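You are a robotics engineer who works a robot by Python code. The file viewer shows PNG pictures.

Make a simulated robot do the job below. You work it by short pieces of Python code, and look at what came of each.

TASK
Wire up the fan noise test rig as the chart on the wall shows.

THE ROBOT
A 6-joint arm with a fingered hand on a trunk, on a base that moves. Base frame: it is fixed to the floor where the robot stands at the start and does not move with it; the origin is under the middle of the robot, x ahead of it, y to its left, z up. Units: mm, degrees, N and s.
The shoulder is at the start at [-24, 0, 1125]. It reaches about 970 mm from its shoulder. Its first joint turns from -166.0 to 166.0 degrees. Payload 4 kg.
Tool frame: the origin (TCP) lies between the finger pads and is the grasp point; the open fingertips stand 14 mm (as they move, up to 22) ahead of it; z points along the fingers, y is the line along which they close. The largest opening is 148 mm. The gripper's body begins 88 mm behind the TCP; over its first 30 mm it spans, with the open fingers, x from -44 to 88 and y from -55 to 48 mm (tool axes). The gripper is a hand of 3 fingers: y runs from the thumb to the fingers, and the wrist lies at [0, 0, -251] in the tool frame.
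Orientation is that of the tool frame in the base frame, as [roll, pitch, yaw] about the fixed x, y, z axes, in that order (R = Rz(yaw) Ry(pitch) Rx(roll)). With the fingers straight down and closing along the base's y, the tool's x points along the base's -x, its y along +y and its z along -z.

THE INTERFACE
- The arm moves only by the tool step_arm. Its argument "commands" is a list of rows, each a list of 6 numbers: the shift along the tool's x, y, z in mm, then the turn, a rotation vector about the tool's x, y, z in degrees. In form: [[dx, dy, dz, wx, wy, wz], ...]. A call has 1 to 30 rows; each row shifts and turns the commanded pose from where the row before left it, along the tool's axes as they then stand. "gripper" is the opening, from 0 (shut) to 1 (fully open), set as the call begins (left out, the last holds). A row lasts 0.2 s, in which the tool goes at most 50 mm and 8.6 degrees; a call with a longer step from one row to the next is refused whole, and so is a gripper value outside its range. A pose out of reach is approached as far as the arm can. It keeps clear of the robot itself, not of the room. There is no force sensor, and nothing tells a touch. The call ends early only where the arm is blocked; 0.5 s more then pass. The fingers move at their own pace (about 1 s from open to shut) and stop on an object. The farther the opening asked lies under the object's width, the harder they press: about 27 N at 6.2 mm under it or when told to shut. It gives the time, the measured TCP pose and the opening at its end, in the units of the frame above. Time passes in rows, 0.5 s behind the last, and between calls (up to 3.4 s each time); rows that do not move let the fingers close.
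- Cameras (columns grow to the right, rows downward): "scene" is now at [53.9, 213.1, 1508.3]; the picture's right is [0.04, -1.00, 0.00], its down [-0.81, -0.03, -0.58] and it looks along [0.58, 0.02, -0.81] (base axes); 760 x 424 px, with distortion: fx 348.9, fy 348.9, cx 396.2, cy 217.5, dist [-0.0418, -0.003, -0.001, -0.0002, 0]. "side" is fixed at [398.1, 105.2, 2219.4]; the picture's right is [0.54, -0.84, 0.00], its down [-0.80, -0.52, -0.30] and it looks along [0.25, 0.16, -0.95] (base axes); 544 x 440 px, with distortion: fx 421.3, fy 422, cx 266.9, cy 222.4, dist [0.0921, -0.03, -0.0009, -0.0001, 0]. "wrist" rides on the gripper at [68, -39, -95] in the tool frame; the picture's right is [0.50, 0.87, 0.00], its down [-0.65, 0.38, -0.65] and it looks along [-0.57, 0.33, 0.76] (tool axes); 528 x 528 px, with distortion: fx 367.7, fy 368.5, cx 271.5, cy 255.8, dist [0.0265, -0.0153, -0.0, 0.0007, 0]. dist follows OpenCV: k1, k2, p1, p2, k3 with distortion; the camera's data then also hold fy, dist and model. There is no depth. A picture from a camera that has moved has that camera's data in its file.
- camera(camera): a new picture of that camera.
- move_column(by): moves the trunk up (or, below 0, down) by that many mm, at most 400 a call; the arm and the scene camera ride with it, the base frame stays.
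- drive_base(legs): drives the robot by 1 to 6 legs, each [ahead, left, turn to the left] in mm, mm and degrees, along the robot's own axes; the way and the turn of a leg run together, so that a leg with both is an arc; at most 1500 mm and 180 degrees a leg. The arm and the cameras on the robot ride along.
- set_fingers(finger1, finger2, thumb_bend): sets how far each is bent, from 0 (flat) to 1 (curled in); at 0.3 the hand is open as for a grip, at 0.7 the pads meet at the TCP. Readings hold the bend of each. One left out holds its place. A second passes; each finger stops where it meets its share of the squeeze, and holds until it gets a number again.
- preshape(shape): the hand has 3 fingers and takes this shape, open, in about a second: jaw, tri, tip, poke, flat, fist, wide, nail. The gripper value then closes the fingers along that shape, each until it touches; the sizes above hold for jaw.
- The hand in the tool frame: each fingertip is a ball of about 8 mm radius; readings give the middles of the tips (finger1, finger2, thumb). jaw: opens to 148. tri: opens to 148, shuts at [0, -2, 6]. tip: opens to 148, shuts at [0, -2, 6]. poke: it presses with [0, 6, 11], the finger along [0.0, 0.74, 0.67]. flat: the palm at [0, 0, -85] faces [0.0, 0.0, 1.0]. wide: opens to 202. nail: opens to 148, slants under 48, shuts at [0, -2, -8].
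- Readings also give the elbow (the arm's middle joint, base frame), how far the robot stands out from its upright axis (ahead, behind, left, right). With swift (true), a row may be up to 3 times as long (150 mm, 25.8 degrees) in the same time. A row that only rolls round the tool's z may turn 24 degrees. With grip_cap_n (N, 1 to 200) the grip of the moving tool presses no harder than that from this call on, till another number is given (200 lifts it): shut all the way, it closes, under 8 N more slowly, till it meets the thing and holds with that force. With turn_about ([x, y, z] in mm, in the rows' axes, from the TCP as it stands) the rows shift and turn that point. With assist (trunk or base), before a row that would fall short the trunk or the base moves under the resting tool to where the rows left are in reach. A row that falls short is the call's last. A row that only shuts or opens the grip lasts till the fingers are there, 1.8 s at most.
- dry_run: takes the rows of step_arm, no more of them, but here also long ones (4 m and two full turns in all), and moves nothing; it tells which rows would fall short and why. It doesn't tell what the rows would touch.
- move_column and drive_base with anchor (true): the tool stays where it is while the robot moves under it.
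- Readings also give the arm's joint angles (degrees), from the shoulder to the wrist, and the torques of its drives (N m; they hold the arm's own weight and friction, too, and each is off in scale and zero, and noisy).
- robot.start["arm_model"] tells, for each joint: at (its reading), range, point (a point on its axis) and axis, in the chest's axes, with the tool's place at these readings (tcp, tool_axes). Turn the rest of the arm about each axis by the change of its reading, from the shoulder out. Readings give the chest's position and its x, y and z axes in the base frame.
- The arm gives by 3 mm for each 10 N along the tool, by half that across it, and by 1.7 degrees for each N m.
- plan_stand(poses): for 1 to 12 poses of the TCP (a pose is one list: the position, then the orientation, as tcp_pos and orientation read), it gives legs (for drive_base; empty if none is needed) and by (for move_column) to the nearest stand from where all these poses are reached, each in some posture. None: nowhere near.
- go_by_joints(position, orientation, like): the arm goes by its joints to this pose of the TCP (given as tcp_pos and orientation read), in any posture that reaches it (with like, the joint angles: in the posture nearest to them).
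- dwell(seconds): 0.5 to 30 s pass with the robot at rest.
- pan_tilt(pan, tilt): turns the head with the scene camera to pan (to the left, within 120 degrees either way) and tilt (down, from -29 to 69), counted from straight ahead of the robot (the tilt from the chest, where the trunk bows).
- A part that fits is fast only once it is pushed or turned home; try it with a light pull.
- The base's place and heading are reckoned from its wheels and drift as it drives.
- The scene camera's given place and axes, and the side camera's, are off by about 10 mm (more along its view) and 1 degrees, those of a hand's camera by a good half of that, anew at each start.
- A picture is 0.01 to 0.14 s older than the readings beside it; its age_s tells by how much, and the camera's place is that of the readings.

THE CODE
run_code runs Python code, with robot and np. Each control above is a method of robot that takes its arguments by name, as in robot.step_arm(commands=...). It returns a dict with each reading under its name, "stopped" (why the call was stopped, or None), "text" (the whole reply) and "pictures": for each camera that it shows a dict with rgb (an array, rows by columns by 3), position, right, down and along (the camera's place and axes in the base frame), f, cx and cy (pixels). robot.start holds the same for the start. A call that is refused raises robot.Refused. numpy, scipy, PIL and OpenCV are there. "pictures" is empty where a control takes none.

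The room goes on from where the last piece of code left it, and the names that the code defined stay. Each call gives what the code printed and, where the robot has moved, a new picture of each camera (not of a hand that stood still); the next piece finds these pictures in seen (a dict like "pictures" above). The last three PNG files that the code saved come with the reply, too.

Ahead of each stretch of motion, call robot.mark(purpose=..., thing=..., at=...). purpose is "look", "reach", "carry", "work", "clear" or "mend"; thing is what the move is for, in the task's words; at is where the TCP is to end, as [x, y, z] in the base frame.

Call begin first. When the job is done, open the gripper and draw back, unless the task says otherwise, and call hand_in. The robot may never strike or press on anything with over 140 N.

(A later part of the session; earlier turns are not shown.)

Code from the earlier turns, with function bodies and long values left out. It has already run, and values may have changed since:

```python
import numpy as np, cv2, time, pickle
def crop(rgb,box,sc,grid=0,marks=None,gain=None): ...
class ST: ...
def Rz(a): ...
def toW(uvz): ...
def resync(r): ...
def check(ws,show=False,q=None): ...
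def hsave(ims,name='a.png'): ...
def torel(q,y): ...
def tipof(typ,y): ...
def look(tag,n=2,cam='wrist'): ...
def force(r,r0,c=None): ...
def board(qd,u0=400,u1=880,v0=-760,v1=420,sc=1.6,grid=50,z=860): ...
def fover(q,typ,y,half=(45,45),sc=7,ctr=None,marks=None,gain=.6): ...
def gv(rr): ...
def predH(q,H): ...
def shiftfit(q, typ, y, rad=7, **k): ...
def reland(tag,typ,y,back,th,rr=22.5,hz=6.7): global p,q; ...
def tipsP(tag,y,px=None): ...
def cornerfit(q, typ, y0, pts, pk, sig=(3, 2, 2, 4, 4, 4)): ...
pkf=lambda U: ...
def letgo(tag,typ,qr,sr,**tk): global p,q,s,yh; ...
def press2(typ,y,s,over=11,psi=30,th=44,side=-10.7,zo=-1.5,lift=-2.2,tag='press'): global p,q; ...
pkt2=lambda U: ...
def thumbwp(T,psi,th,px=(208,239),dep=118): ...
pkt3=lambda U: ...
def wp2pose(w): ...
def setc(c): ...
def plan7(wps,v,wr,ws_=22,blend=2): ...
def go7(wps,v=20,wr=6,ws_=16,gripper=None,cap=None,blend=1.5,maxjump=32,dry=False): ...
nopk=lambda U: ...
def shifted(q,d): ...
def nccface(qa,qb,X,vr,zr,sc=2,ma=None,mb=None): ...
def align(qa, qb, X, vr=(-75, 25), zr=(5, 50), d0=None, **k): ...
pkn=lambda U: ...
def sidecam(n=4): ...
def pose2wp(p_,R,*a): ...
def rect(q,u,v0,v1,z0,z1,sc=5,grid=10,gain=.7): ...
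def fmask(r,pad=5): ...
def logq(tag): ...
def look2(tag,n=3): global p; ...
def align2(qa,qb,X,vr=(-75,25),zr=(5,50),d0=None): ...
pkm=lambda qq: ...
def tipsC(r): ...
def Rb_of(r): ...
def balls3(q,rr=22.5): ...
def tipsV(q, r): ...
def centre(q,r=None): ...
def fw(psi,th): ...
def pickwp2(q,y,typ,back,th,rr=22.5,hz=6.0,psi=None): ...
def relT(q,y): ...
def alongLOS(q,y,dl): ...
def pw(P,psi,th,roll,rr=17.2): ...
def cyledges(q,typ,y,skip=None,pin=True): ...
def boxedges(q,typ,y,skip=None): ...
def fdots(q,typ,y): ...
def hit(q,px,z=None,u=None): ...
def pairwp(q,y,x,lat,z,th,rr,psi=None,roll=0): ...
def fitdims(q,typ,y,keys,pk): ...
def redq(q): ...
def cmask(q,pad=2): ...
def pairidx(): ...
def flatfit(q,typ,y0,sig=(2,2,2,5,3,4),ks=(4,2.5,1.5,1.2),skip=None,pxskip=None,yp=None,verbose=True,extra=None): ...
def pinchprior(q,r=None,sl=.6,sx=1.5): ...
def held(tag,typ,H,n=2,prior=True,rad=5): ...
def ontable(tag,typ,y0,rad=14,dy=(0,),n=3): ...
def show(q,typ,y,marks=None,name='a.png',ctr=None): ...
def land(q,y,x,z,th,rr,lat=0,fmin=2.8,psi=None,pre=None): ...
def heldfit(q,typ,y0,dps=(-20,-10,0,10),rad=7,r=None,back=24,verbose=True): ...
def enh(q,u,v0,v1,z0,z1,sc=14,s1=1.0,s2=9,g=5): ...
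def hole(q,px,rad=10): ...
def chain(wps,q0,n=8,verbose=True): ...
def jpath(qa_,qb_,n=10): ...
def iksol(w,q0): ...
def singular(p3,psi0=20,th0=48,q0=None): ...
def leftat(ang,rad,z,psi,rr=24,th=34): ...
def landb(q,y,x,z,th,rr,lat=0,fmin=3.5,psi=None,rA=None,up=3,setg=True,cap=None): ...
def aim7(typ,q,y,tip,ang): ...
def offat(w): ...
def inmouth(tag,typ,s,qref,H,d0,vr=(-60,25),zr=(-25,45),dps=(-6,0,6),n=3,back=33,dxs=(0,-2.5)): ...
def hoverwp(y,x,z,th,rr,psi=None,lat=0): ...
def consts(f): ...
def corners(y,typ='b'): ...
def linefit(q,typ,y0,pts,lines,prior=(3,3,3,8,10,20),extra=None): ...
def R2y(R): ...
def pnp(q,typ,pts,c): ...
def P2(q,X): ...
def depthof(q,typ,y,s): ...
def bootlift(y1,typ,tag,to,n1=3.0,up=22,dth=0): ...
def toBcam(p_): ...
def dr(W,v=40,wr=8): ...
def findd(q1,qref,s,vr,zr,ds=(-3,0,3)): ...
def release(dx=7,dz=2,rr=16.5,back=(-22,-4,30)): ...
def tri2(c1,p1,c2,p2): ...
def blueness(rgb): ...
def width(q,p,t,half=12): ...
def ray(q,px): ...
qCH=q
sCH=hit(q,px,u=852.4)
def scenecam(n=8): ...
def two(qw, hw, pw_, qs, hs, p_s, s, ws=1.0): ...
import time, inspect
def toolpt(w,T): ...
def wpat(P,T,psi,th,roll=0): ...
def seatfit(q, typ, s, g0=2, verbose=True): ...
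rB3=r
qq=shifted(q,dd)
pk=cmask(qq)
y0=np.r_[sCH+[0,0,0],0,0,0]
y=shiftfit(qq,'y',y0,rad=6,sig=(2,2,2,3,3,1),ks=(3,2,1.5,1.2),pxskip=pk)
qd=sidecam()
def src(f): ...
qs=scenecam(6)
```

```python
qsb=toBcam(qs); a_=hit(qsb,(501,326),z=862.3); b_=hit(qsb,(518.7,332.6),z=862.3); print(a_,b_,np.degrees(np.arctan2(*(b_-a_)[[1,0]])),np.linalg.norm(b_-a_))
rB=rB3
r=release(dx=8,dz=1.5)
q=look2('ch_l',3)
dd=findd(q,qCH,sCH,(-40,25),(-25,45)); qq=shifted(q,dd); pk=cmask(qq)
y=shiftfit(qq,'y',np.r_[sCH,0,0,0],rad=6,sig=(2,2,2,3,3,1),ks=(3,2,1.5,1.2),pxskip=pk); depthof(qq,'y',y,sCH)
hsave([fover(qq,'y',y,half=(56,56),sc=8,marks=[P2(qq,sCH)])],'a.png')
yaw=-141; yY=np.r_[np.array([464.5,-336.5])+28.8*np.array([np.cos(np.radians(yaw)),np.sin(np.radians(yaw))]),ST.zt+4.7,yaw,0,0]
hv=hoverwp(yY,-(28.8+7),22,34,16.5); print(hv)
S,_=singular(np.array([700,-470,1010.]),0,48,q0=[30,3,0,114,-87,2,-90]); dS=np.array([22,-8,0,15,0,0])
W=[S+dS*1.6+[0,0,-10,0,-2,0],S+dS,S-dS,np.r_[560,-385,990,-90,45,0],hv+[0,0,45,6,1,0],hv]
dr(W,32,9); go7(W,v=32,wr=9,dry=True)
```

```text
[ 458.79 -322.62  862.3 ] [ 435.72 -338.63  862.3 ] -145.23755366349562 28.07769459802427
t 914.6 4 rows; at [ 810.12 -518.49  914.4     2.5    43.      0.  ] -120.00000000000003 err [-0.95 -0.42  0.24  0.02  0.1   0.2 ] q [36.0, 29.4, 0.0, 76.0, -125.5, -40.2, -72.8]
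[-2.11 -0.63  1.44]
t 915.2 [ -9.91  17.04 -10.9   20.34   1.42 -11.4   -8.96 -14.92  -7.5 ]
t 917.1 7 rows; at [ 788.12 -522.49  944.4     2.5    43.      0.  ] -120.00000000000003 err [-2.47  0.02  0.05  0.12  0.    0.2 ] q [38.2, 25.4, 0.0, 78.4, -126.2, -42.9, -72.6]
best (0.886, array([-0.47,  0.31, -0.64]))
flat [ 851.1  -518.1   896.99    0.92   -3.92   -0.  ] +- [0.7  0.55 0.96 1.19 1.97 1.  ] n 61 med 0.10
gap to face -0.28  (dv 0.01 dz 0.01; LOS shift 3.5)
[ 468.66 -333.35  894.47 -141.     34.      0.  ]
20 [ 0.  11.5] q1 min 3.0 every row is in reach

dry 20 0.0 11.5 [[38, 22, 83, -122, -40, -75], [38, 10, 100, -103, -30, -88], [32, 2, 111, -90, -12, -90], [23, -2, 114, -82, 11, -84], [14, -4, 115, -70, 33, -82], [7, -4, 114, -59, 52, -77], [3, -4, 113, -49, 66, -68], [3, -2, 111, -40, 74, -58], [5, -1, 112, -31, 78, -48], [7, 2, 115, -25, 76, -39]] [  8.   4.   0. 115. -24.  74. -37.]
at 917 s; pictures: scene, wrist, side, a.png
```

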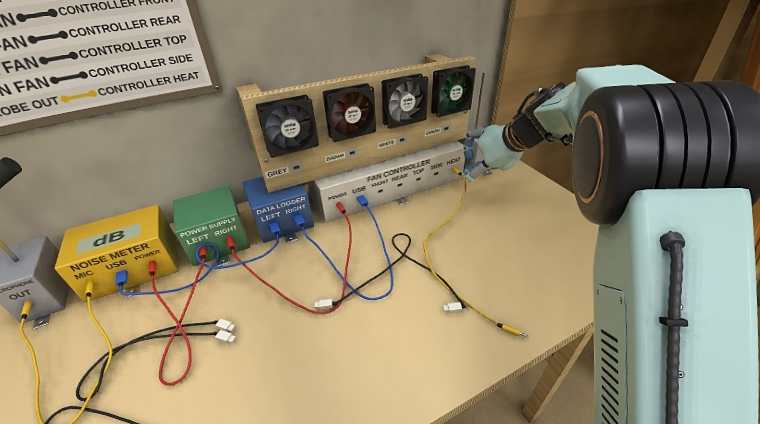

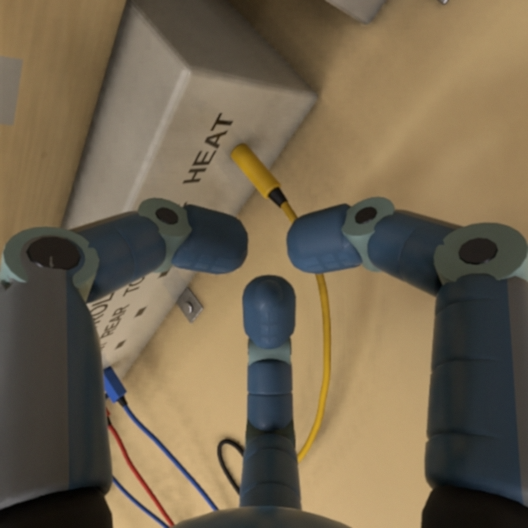

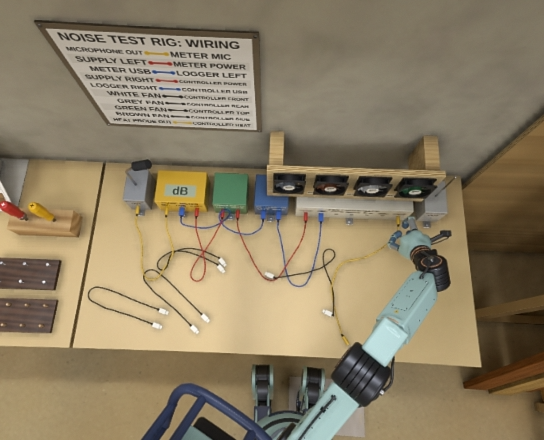

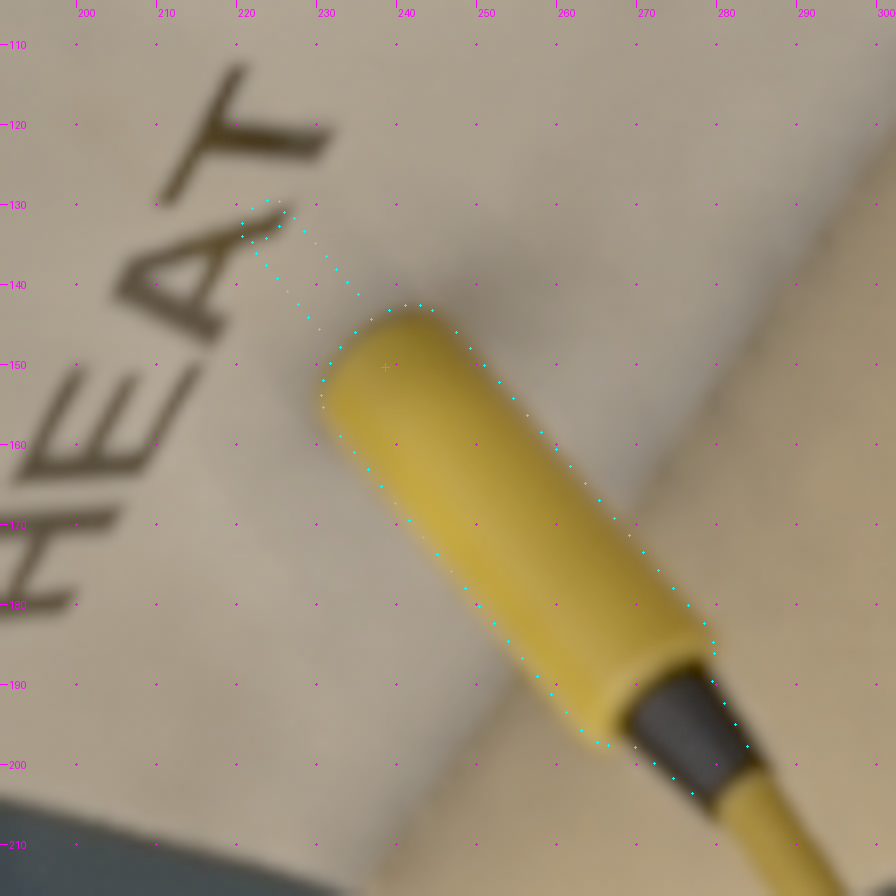

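```python
ST.thing="second yellow cable's other plug (for HEAT PROBE OUT)"
yaw=-144; yY=np.r_[np.array([463.5,-334])+28.8*np.array([np.cos(np.radians(yaw)),np.sin(np.radians(yaw))]),ST.zt+4.7,yaw,0,0]
hv=hoverwp(yY,-(28.8+7),22,34,16.5)
W=[S+dS*1.6+[0,0,-10,0,-2,0],S+dS,S-dS,np.r_[560,-385,990,-90,45,0],hv+[0,0,45,6,1,0],hv]
robot.mark(purpose="reach", thing=ST.thing, at=list(np.round(toW(hv[:3]),0)))
r=go7(W,v=[30,30,30,32,32,14],wr=8.4,gripper=gv(16.5),cap=14)
q,y=ontable('yp_a','y',yY,dy=(-6,0,6)); print(y); show(q,'y',y)
```

```text
t 922.2 23 rows; at [ 467.82 -331.08  894.47 -144.     34.      0.  ] -120.00000000000003 err [-3.3  -0.29  1.66  0.02  0.1   0.1 ] q [8.3, 3.6, 0.0, 114.8, -22.7, 75.2, -35.0]
flat [ 440.35 -352.77  858.55 -145.04   -0.12    0.  ] +- [0.1  0.83 1.18 0.39 0.5  1.  ] n 61 med 0.17
tips in plug frame [[-36.8, -18.2, 25.7], [-36.7, 9.7, 25.2], [-15.2, -4.0, 39.3]]
[ 440.35 -352.77  858.55 -145.04   -0.12    0.  ]
at 922 s; pictures: scene, wrist, side, a.png
```

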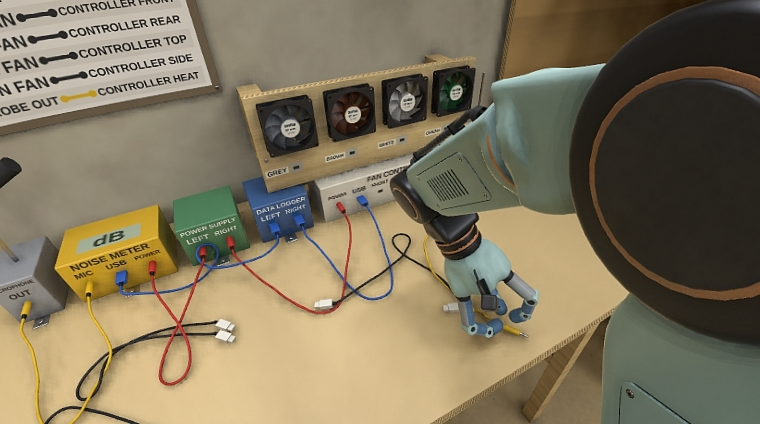

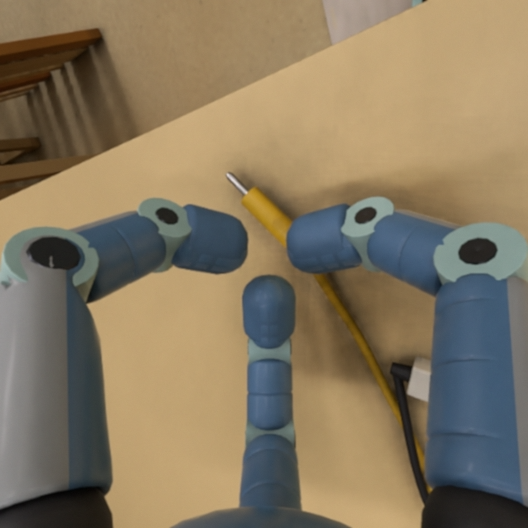

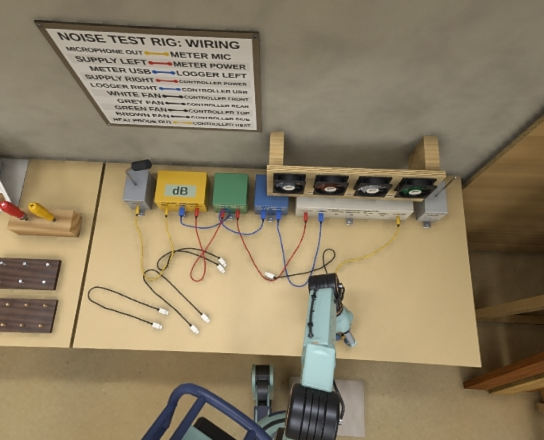

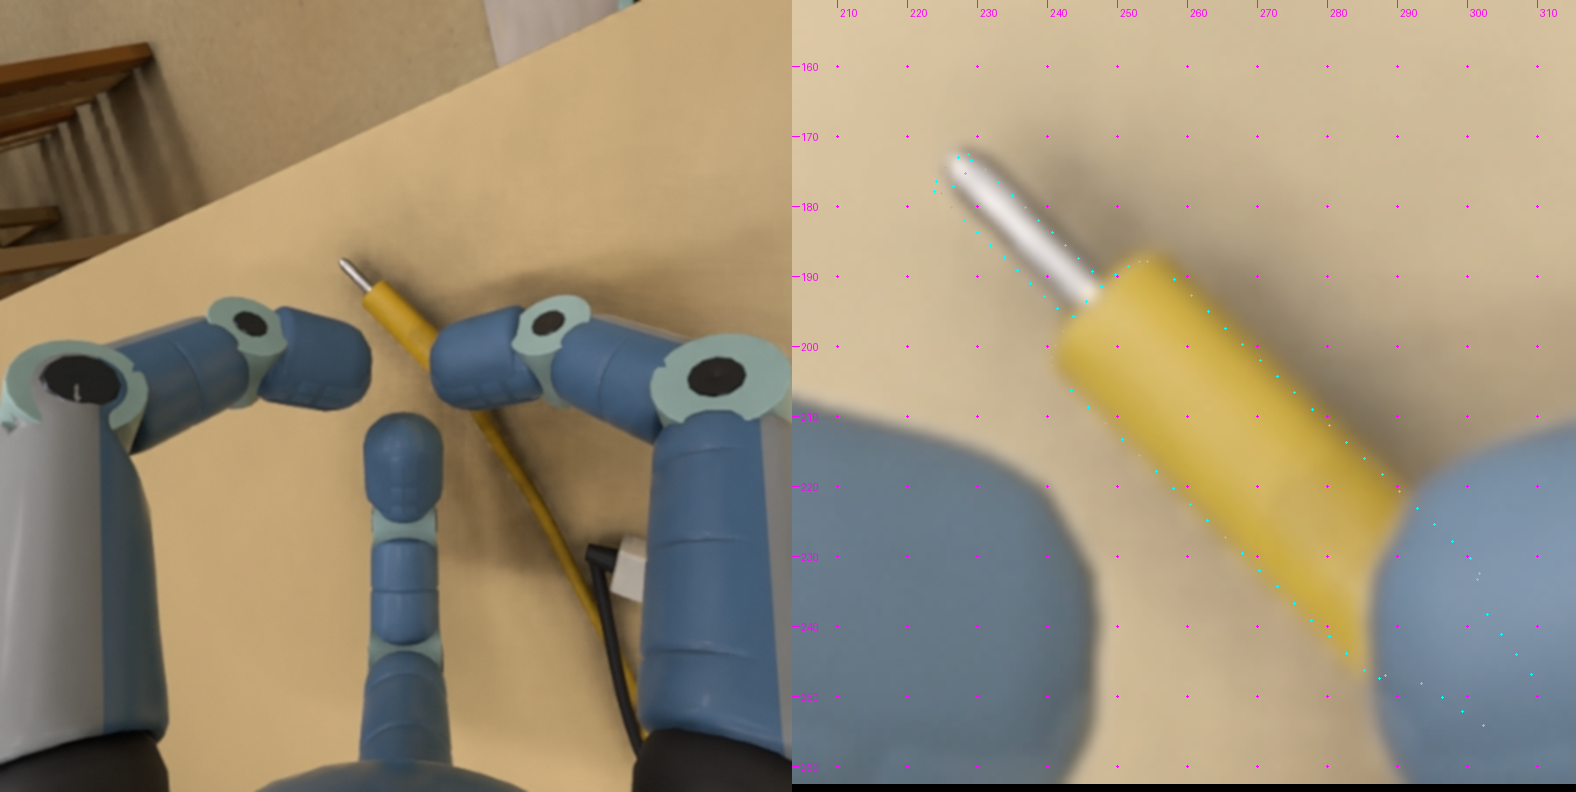

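```python
y[:3]=alongLOS(q,y,-1.5)[:3]
r=go7([pairwp(q,y,-(28.8+6.7),0,10,34,16.5)],v=7); rA=r
q,y=ontable('yp_b','y',y,rad=6,dy=(0,)); print(y); show(q,'y',y)
```

```text
t 923.3 4 rows; at [ 468.97 -334.19  880.33 -145.04   34.      0.  ] -120.00000000000003 err [-1.17 -0.79  0.29  0.26  0.1   0.  ] q [8.8, 5.3, 0.0, 115.0, -22.7, 73.5, -34.1]
flat [ 440.16 -354.2   861.09 -145.31   -0.26    0.  ] +- [0.09 0.47 0.63 0.4  0.5  1.  ] n 62 med 0.21
tips in plug frame [[-36.3, -15.0, 10.0], [-36.0, 12.9, 9.5], [-14.6, -1.0, 23.6]]
[ 440.16 -354.2   861.09 -145.31   -0.26    0.  ]
at 923 s; pictures: scene, wrist, side, a.png
```

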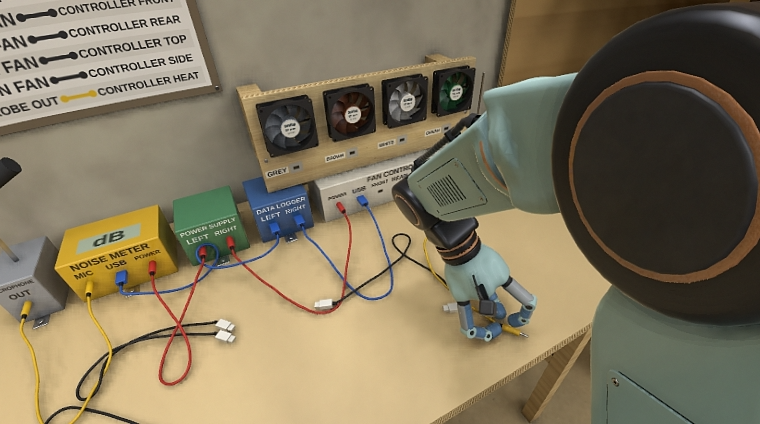

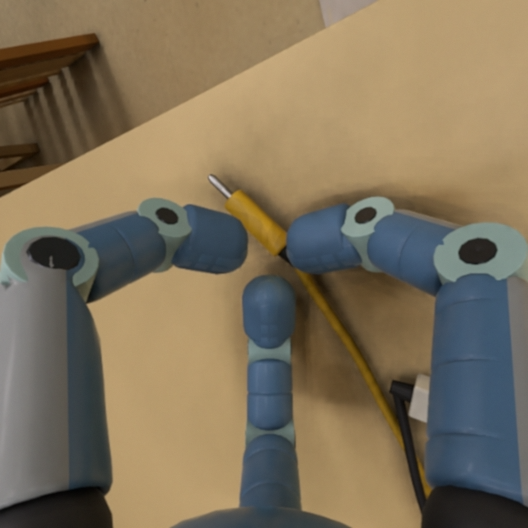

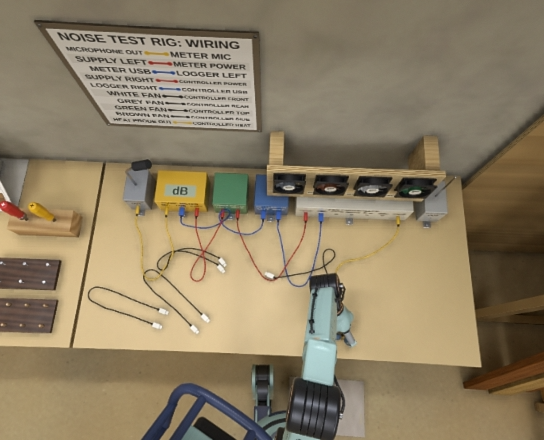

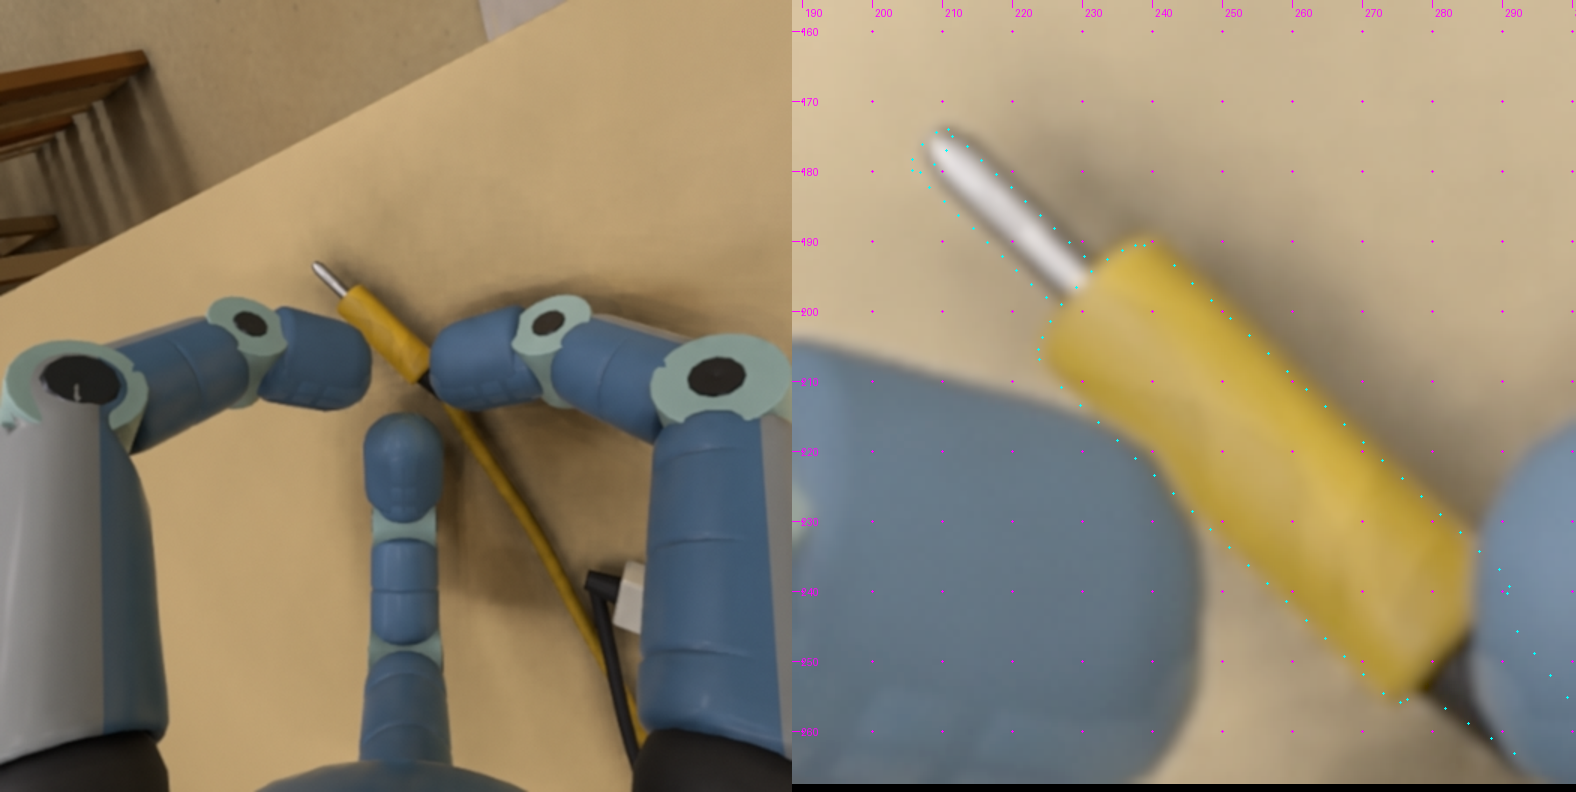

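```python
landb(q,y,-(28.8+6.7),-0.3,34,16.5,cap=14,setg=False,rA=rA,up=0)
q,y1=ontable('yp_c','y',y,rad=4,dy=(0,)); print(y1); show(q,'y',y1)
```

```text
t 924.5 4 rows; at [ 469.   -335.16  870.32 -145.31   34.      0.  ] -120.00000000000003 err [-0.77 -0.48  3.03 -0.07 -0.2   0.1 ] q [9.0, 6.2, 0.0, 115.3, -22.5, 72.3, -33.5]
[-1.67 -1.28 -7.54] [ 14.2   7.2  -9.1 -14.2   7.2  -8.1   0.3 -17.4  -7.5]
flat [ 441.09 -354.16  861.88 -145.05   -0.44    0.  ] +- [0.09 0.4  0.52 0.41 0.51 1.  ] n 58 med 0.28
tips in plug frame [[-35.9, -14.0, 1.9], [-35.2, 14.4, 1.2], [-14.6, -0.2, 14.5]]
[ 441.09 -354.16  861.88 -145.05   -0.44    0.  ]
at 924 s; pictures: scene, wrist, side, a.png
```

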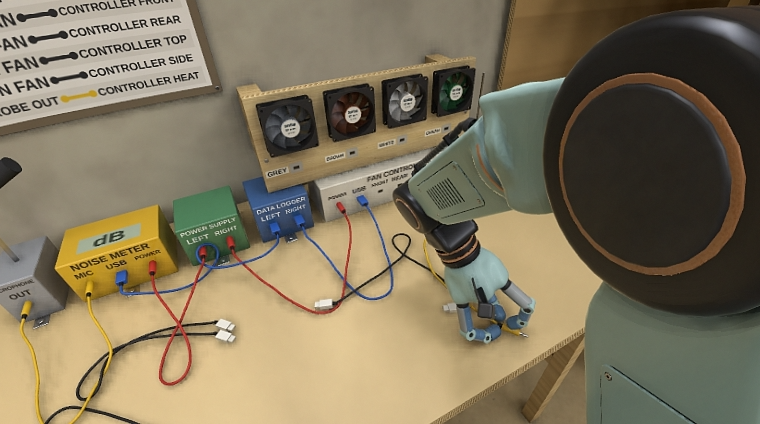

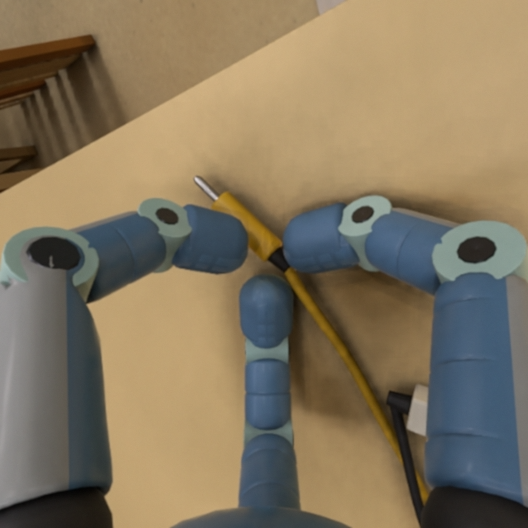

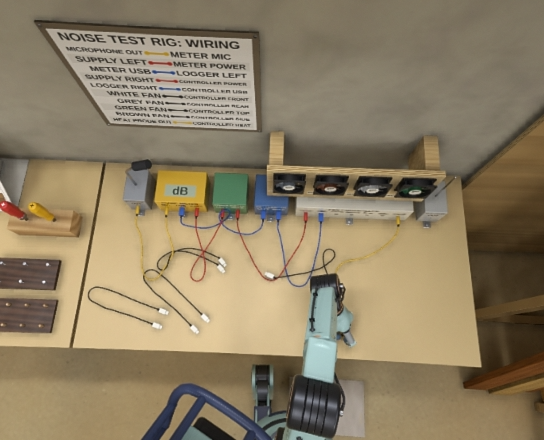

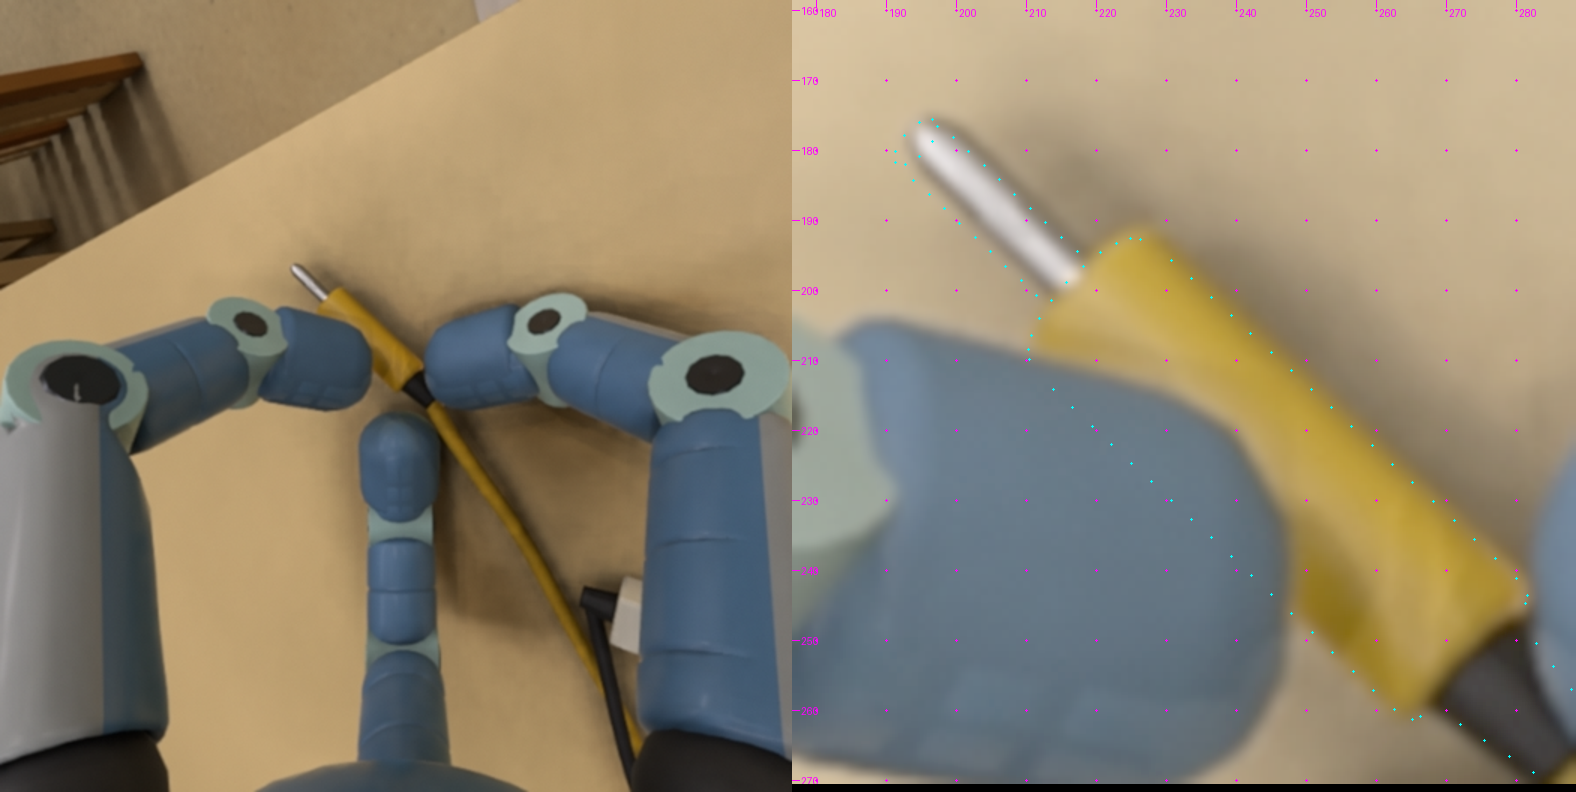

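```python
b=-Rz(y1[3])[:,0]
r=go7([ST.w+np.r_[1.0*b+[0,0,1.2],0,0,0]],v=2); print(force(r,rA)[0])
sPR=np.array([850.8,-624,895.0])
H=torel(q,y1)
r=bootlift(y1,'y','yp',sPR+[-45,0,20],n1=2.5,up=21)
q=look2('yp_d',3); y=heldfit(q,'y',predH(q,H),dps=(-20,-10,0,10),rad=7,back=33); print(y); show(q,'y',y)
```

```text
t 925.4 2 rows; at [ 469.82 -334.59  871.52 -145.31   34.      0.  ] -120.00000000000003 err [-1.65 -0.77  2.02 -0.07 -0.1   0.1 ] q [8.9, 6.2, 0.0, 115.3, -22.5, 72.4, -33.4]
[ 0.52  1.58 -7.28]
[[10.1, 3.4, -6.1], [-9.8, 3.5, -5.3], [0.3, -17.4, -7.5]]
t 927.6 4 rows; at [ 469.82 -334.59  874.02 -145.31   34.      0.  ] -120.00000000000003 err [-2.66  1.23 -0.09  0.03  0.    0.  ] q [8.9, 6.1, 0.0, 115.2, -22.6, 72.8, -33.4]
[[8.9, 3.4, -4.7], [-7.6, 4.1, -4.8], [0.3, -17.4, -7.5]]
t 929.3 5 rows; at [ 469.82 -334.59  879.02 -145.31   34.      0.  ] -120.00000000000003 err [-2.02 -0.43 -0.99  0.03  0.    0.  ] q [9.1, 5.7, 0.0, 114.8, -22.5, 73.4, -33.9]
[[8.3, 2.2, -2.9], [-8.5, 2.0, -2.1], [0.3, -17.4, -7.5]]
t 930.6 4 rows; at [ 469.82 -334.59  892.52 -145.31   34.      0.  ] -120.00000000000003 err [-2.83 -0.42  1.52  0.03 -0.1   0.  ] q [9.1, 4.4, 0.0, 114.0, -22.3, 75.3, -34.8]
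[[8.3, 2.2, -2.9], [-8.5, 2.0, -2.1], [0.3, -17.4, -7.5]]
flat [ 438.36 -358.4   878.57 -142.55   -1.07   -0.19] +- [0.14 0.57 0.76 1.17 1.79 3.  ] n 47 med 0.17
score 39.8 [[-34.0, -8.4, 3.0], [-32.6, 8.4, 2.5], [-20.2, -1.1, 18.0]] th_eff 35.1
[ 438.36 -358.4   878.57 -142.55   -1.07   -0.19]
at 931 s; pictures: scene, wrist, side, a.png
```

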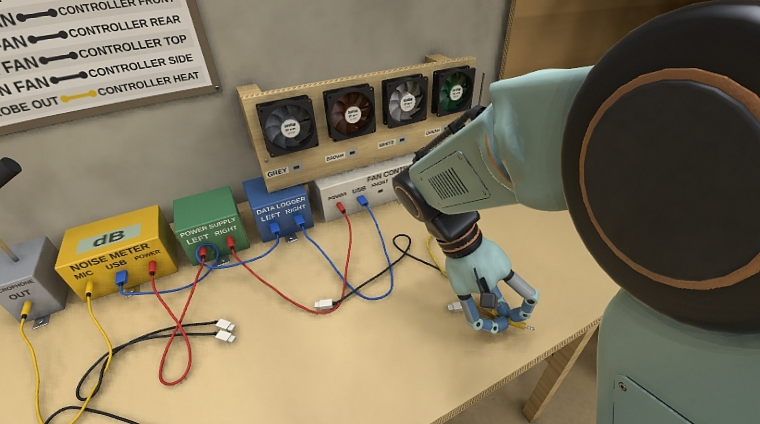

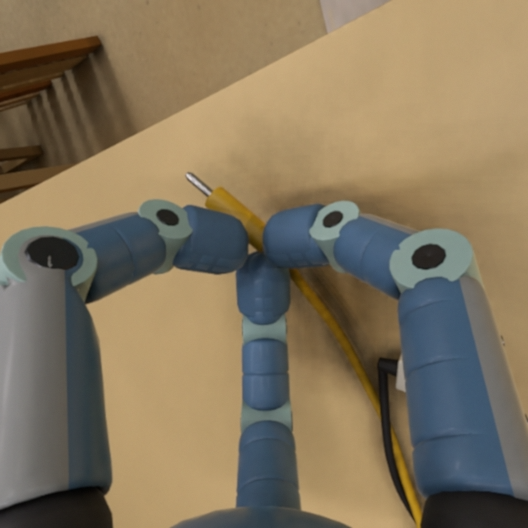

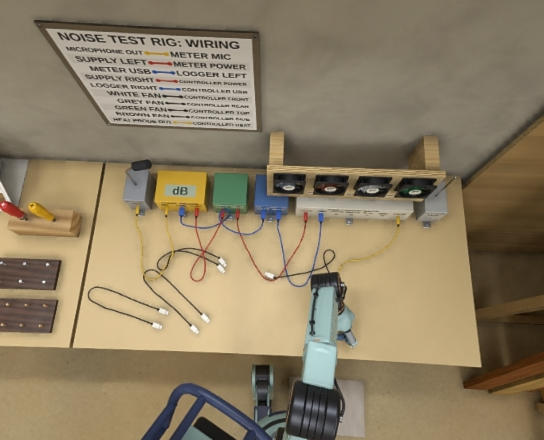

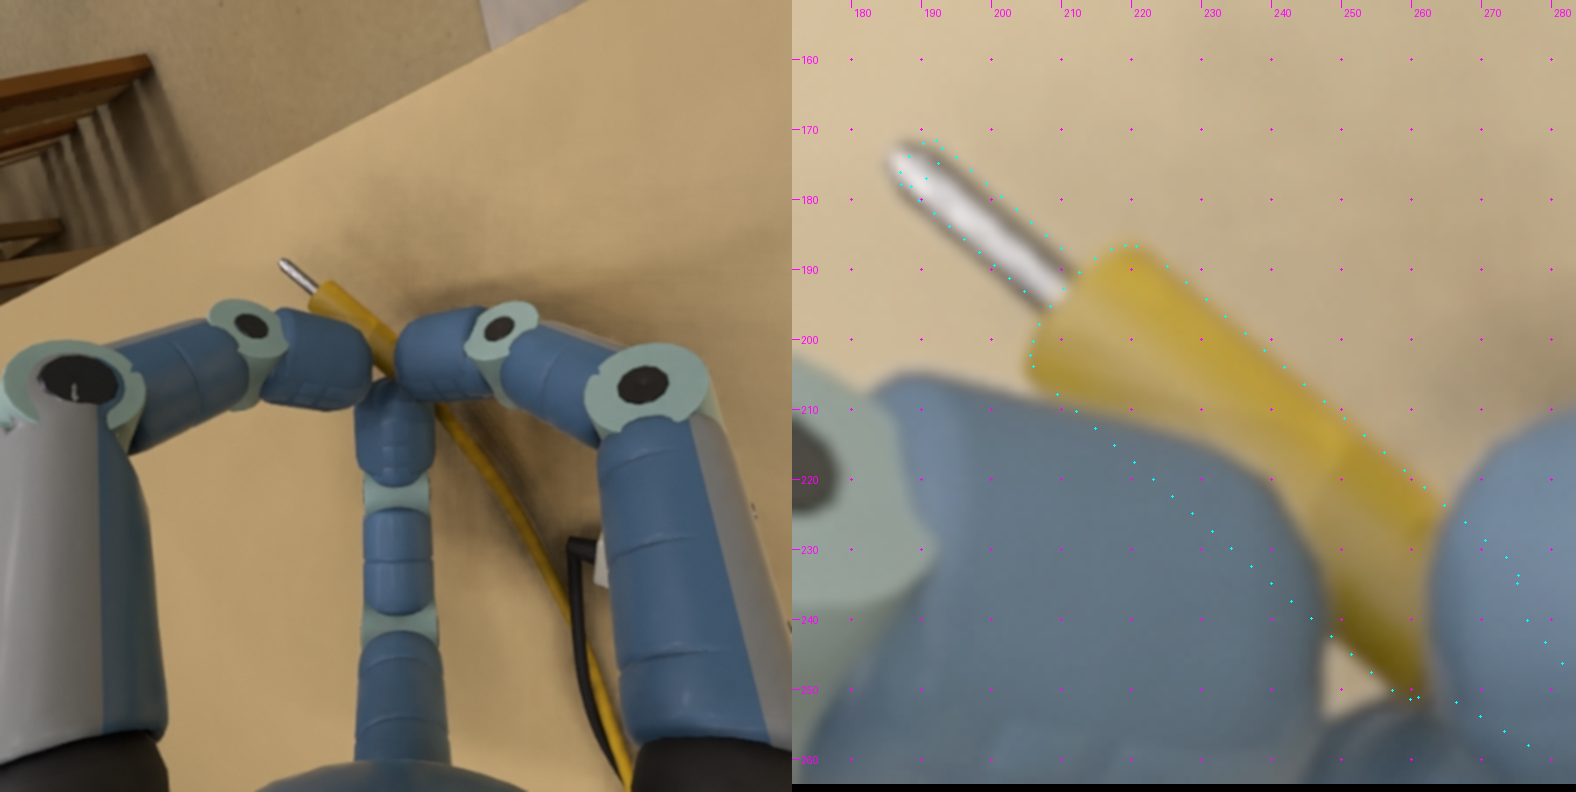

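```python
H=torel(q,y); yH=y.copy()
S,_=singular(np.array([660,-600,940.]),0,48,q0=[30,3,0,114,-87,2,-90]); print(S)
W1=[np.r_[472,-380,903,-138,35,0],np.r_[500,-480,915,-110,40,0],np.r_[570,-575,930,-75,47,0]]
dS=np.array([22,-4,0,15,0,0])
W2=[S-dS,S+dS,np.r_[760,-624,925,-2,40,0]]
dr(W1+W2,25,6); go7(W1+W2,v=25,wr=6,dry=True)
r=go7(W1,v=22,wr=6)
q=look2('yp_e',2); y=heldfit(q,'y',predH(q,H),dps=(-10,0,10),rad=7,back=33); print(y); show(q,'y',y)
qd=sidecam(); board(qd,400,880,-760,0,2.0,50).save('b.png')
```

```text
[ 660.   -600.    940.    -45.52   51.59   -0.  ]
27 [ 0.  10.1] q1 min 10.0 every row is in reach

dry 27 0.0 10.6 [[10, 5, 113, -24, 75, -37], [16, 4, 113, -33, 69, -51], [21, 4, 114, -43, 58, -64], [25, 4, 115, -53, 45, -74], [31, 6, 114, -63, 29, -82], [33, 10, 109, -75, 17, -82], [39, 12, 107, -85, -2, -87], [44, 17, 99, -102, -20, -83], [46, 28, 79, -125, -39, -70]] [  46.   35.    0.   65. -132.  -49.  -68.]
t 933.9 14 rows; at [ 570. -575.  930.  -75.   47.    0.] -120.00000000000003 err [-1.64 -0.32 -1.33  0.02 -0.1   0.  ] q [32.3, 5.5, 0.0, 114.6, -63.3, 26.9, -83.4]
flat [ 575.89 -612.29  929.74  -77.34   21.     -0.7 ] +- [0.9  0.47 0.99 1.55 2.1  3.  ] n 47 med 0.12
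score 41.0 [[-31.5, -8.2, 2.6], [-31.6, 8.7, 2.4], [-16.2, 0.1, 15.5]] th_eff 26.0
[ 575.89 -612.29  929.74  -77.34   21.     -0.7 ]
at 934 s; pictures: scene, wrist, side, a.png, b.png
```

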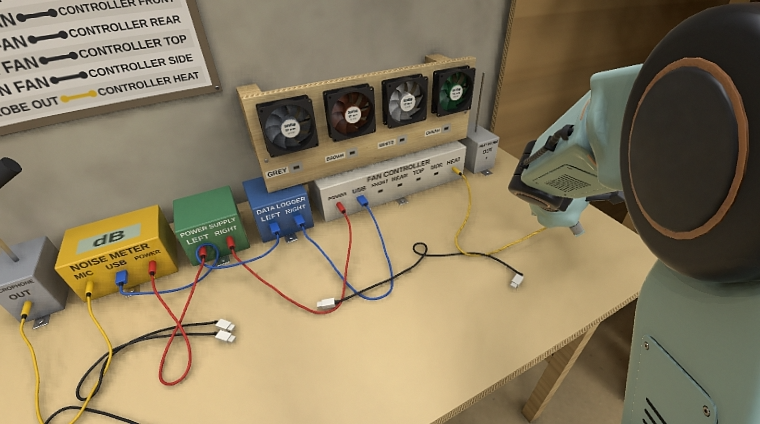

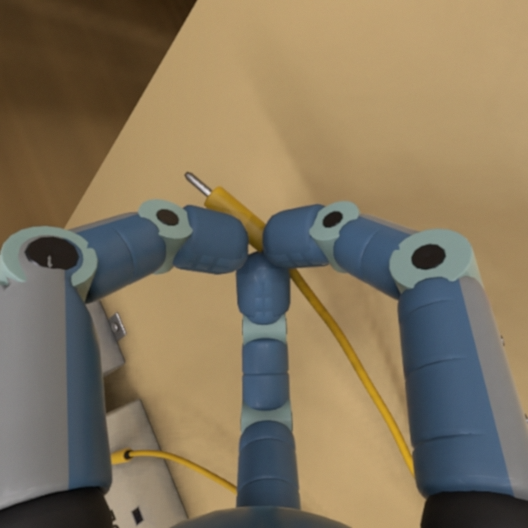

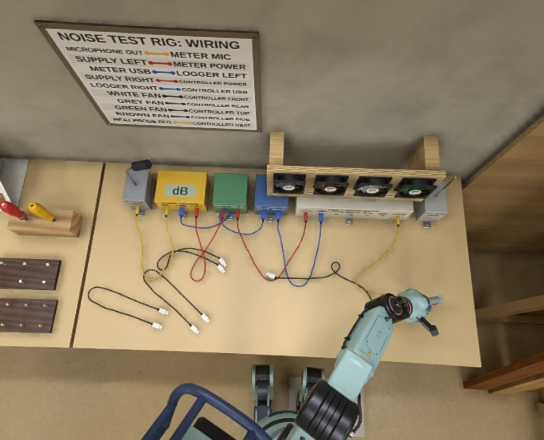

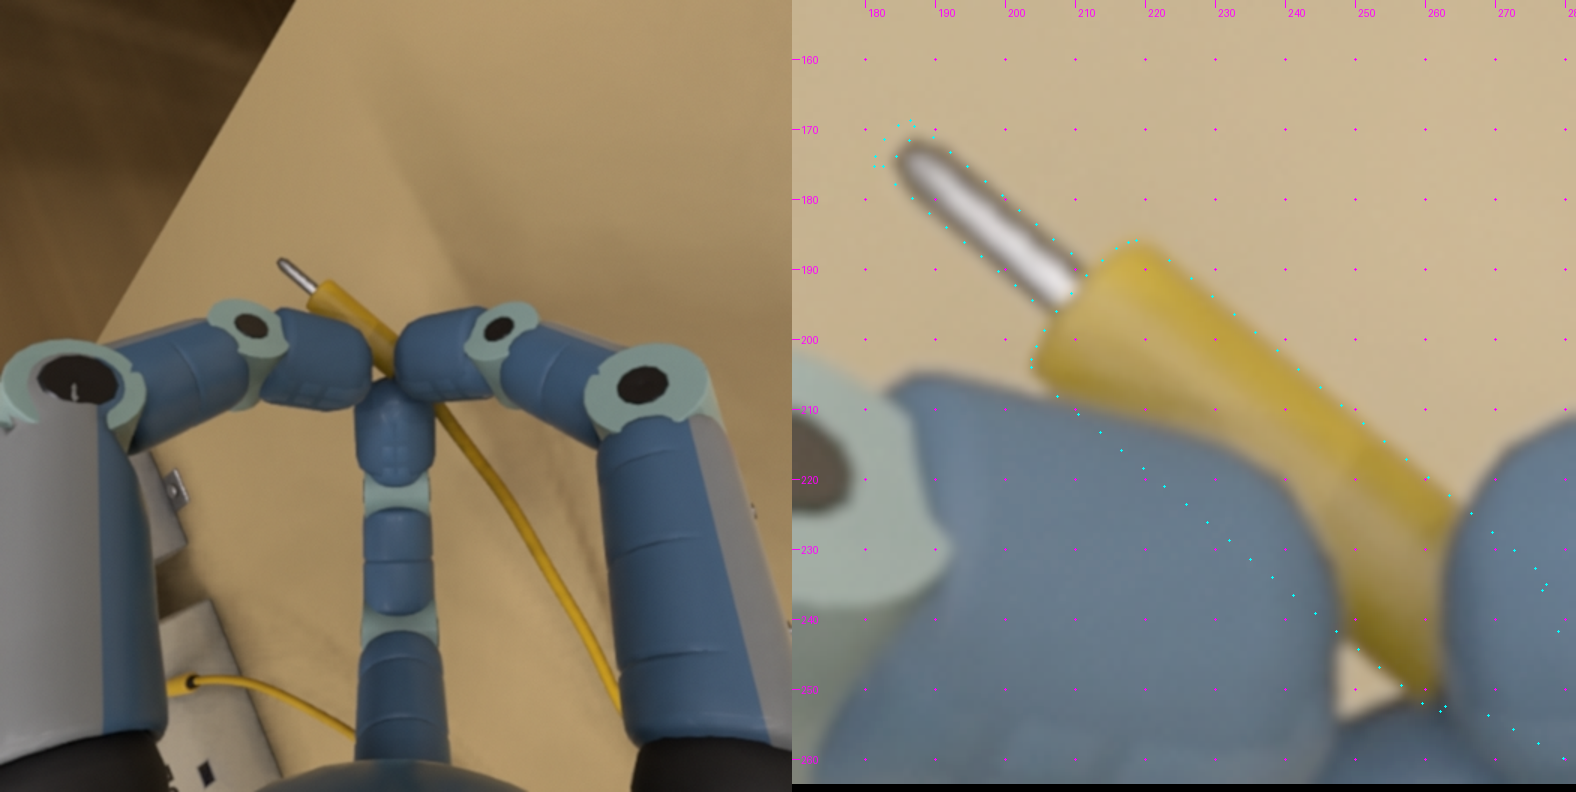

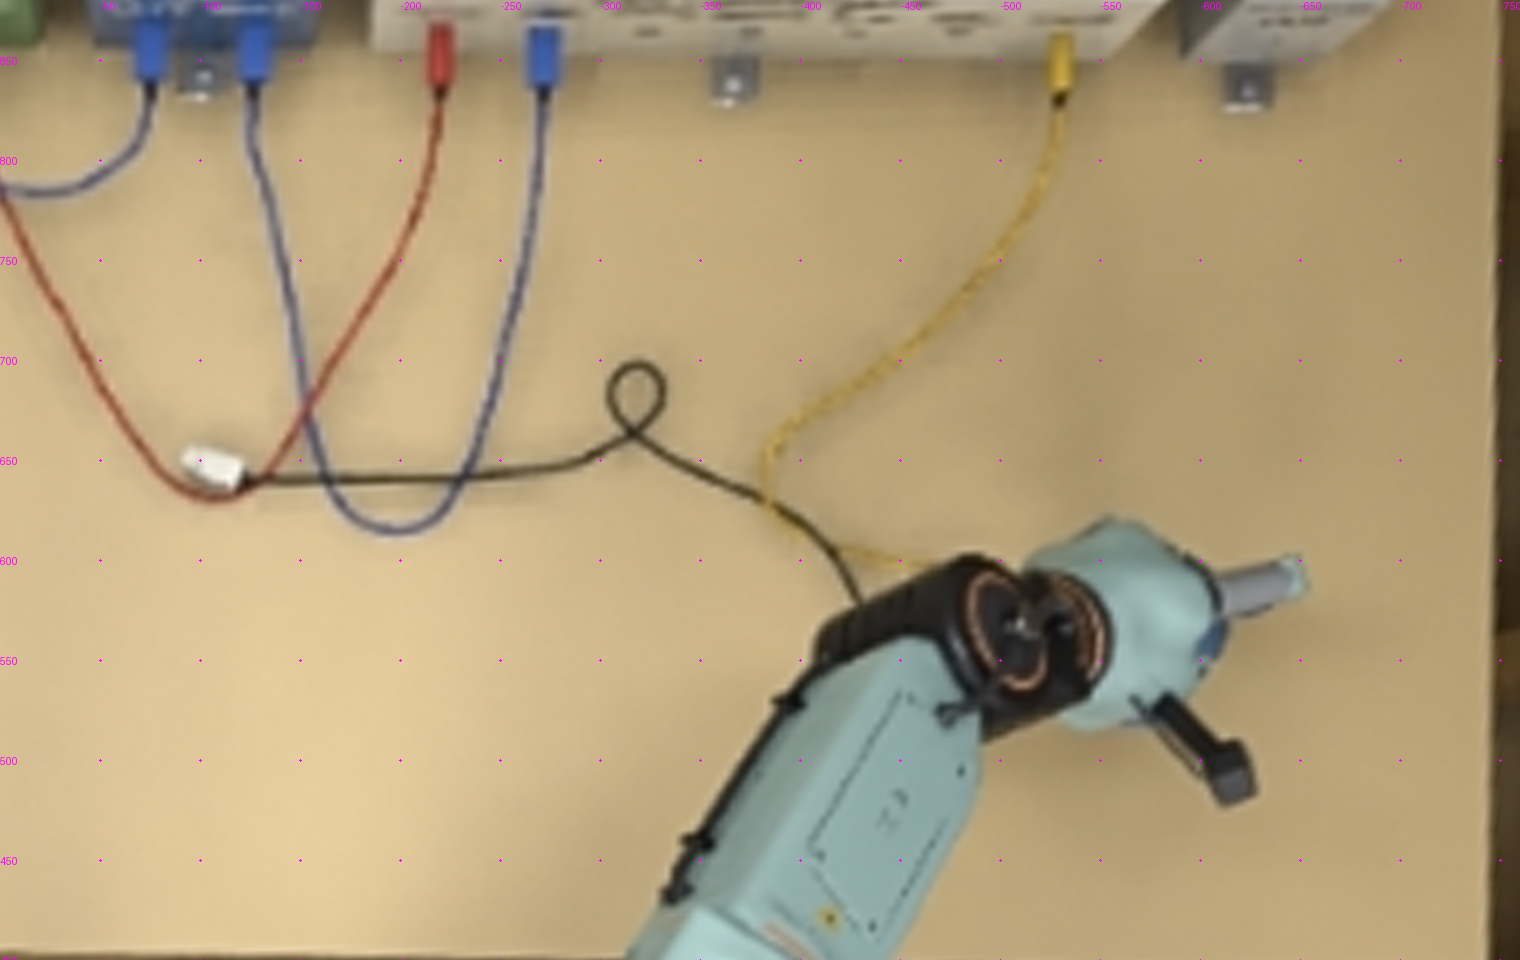

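```python
W2=[S-dS,S+dS,np.r_[740,-622,925,-8,42,0],np.r_[772,-624,917,-2,38,0]]
r=go7(W2,v=[20,20,18,10],wr=5.5)
q=look2('yp_f',4); y=heldfit(q,'y',predH(q,H),dps=(-10,0,10),rad=7,back=33); print(y, tipof('y',y)); show(q,'y',y,marks=[P2(q,sPR)])
qd=sidecam(); board(qd,400,880,-760,0,2.0,50).save('b.png')
rect(q,850.8,-690,-560,845,960,sc=7).save('c.png')
```

```text
t 937.9 18 rows; at [ 772. -624.  917.   -2.   38.    0.] -120.00000000000003 err [-3.03 -0.    0.1  -0.08  0.1   0.2 ] q [44.4, 36.6, 0.0, 62.2, -135.2, -49.8, -64.0]
flat [ 807.46 -625.18  908.12   -2.61   10.45   -0.24] +- [0.55 0.74 1.07 1.48 2.15 3.  ] n 49 med 0.10
score 37.8 [[-32.4, -8.1, 2.7], [-32.0, 8.7, 2.3], [-17.3, -0.1, 16.0]] th_eff 27.6
[ 807.46 -625.18  908.12   -2.61   10.45   -0.24] [ 820.43 -625.77  910.51]
at 939 s; pictures: scene, wrist, side, a.png, b.png, c.png
```

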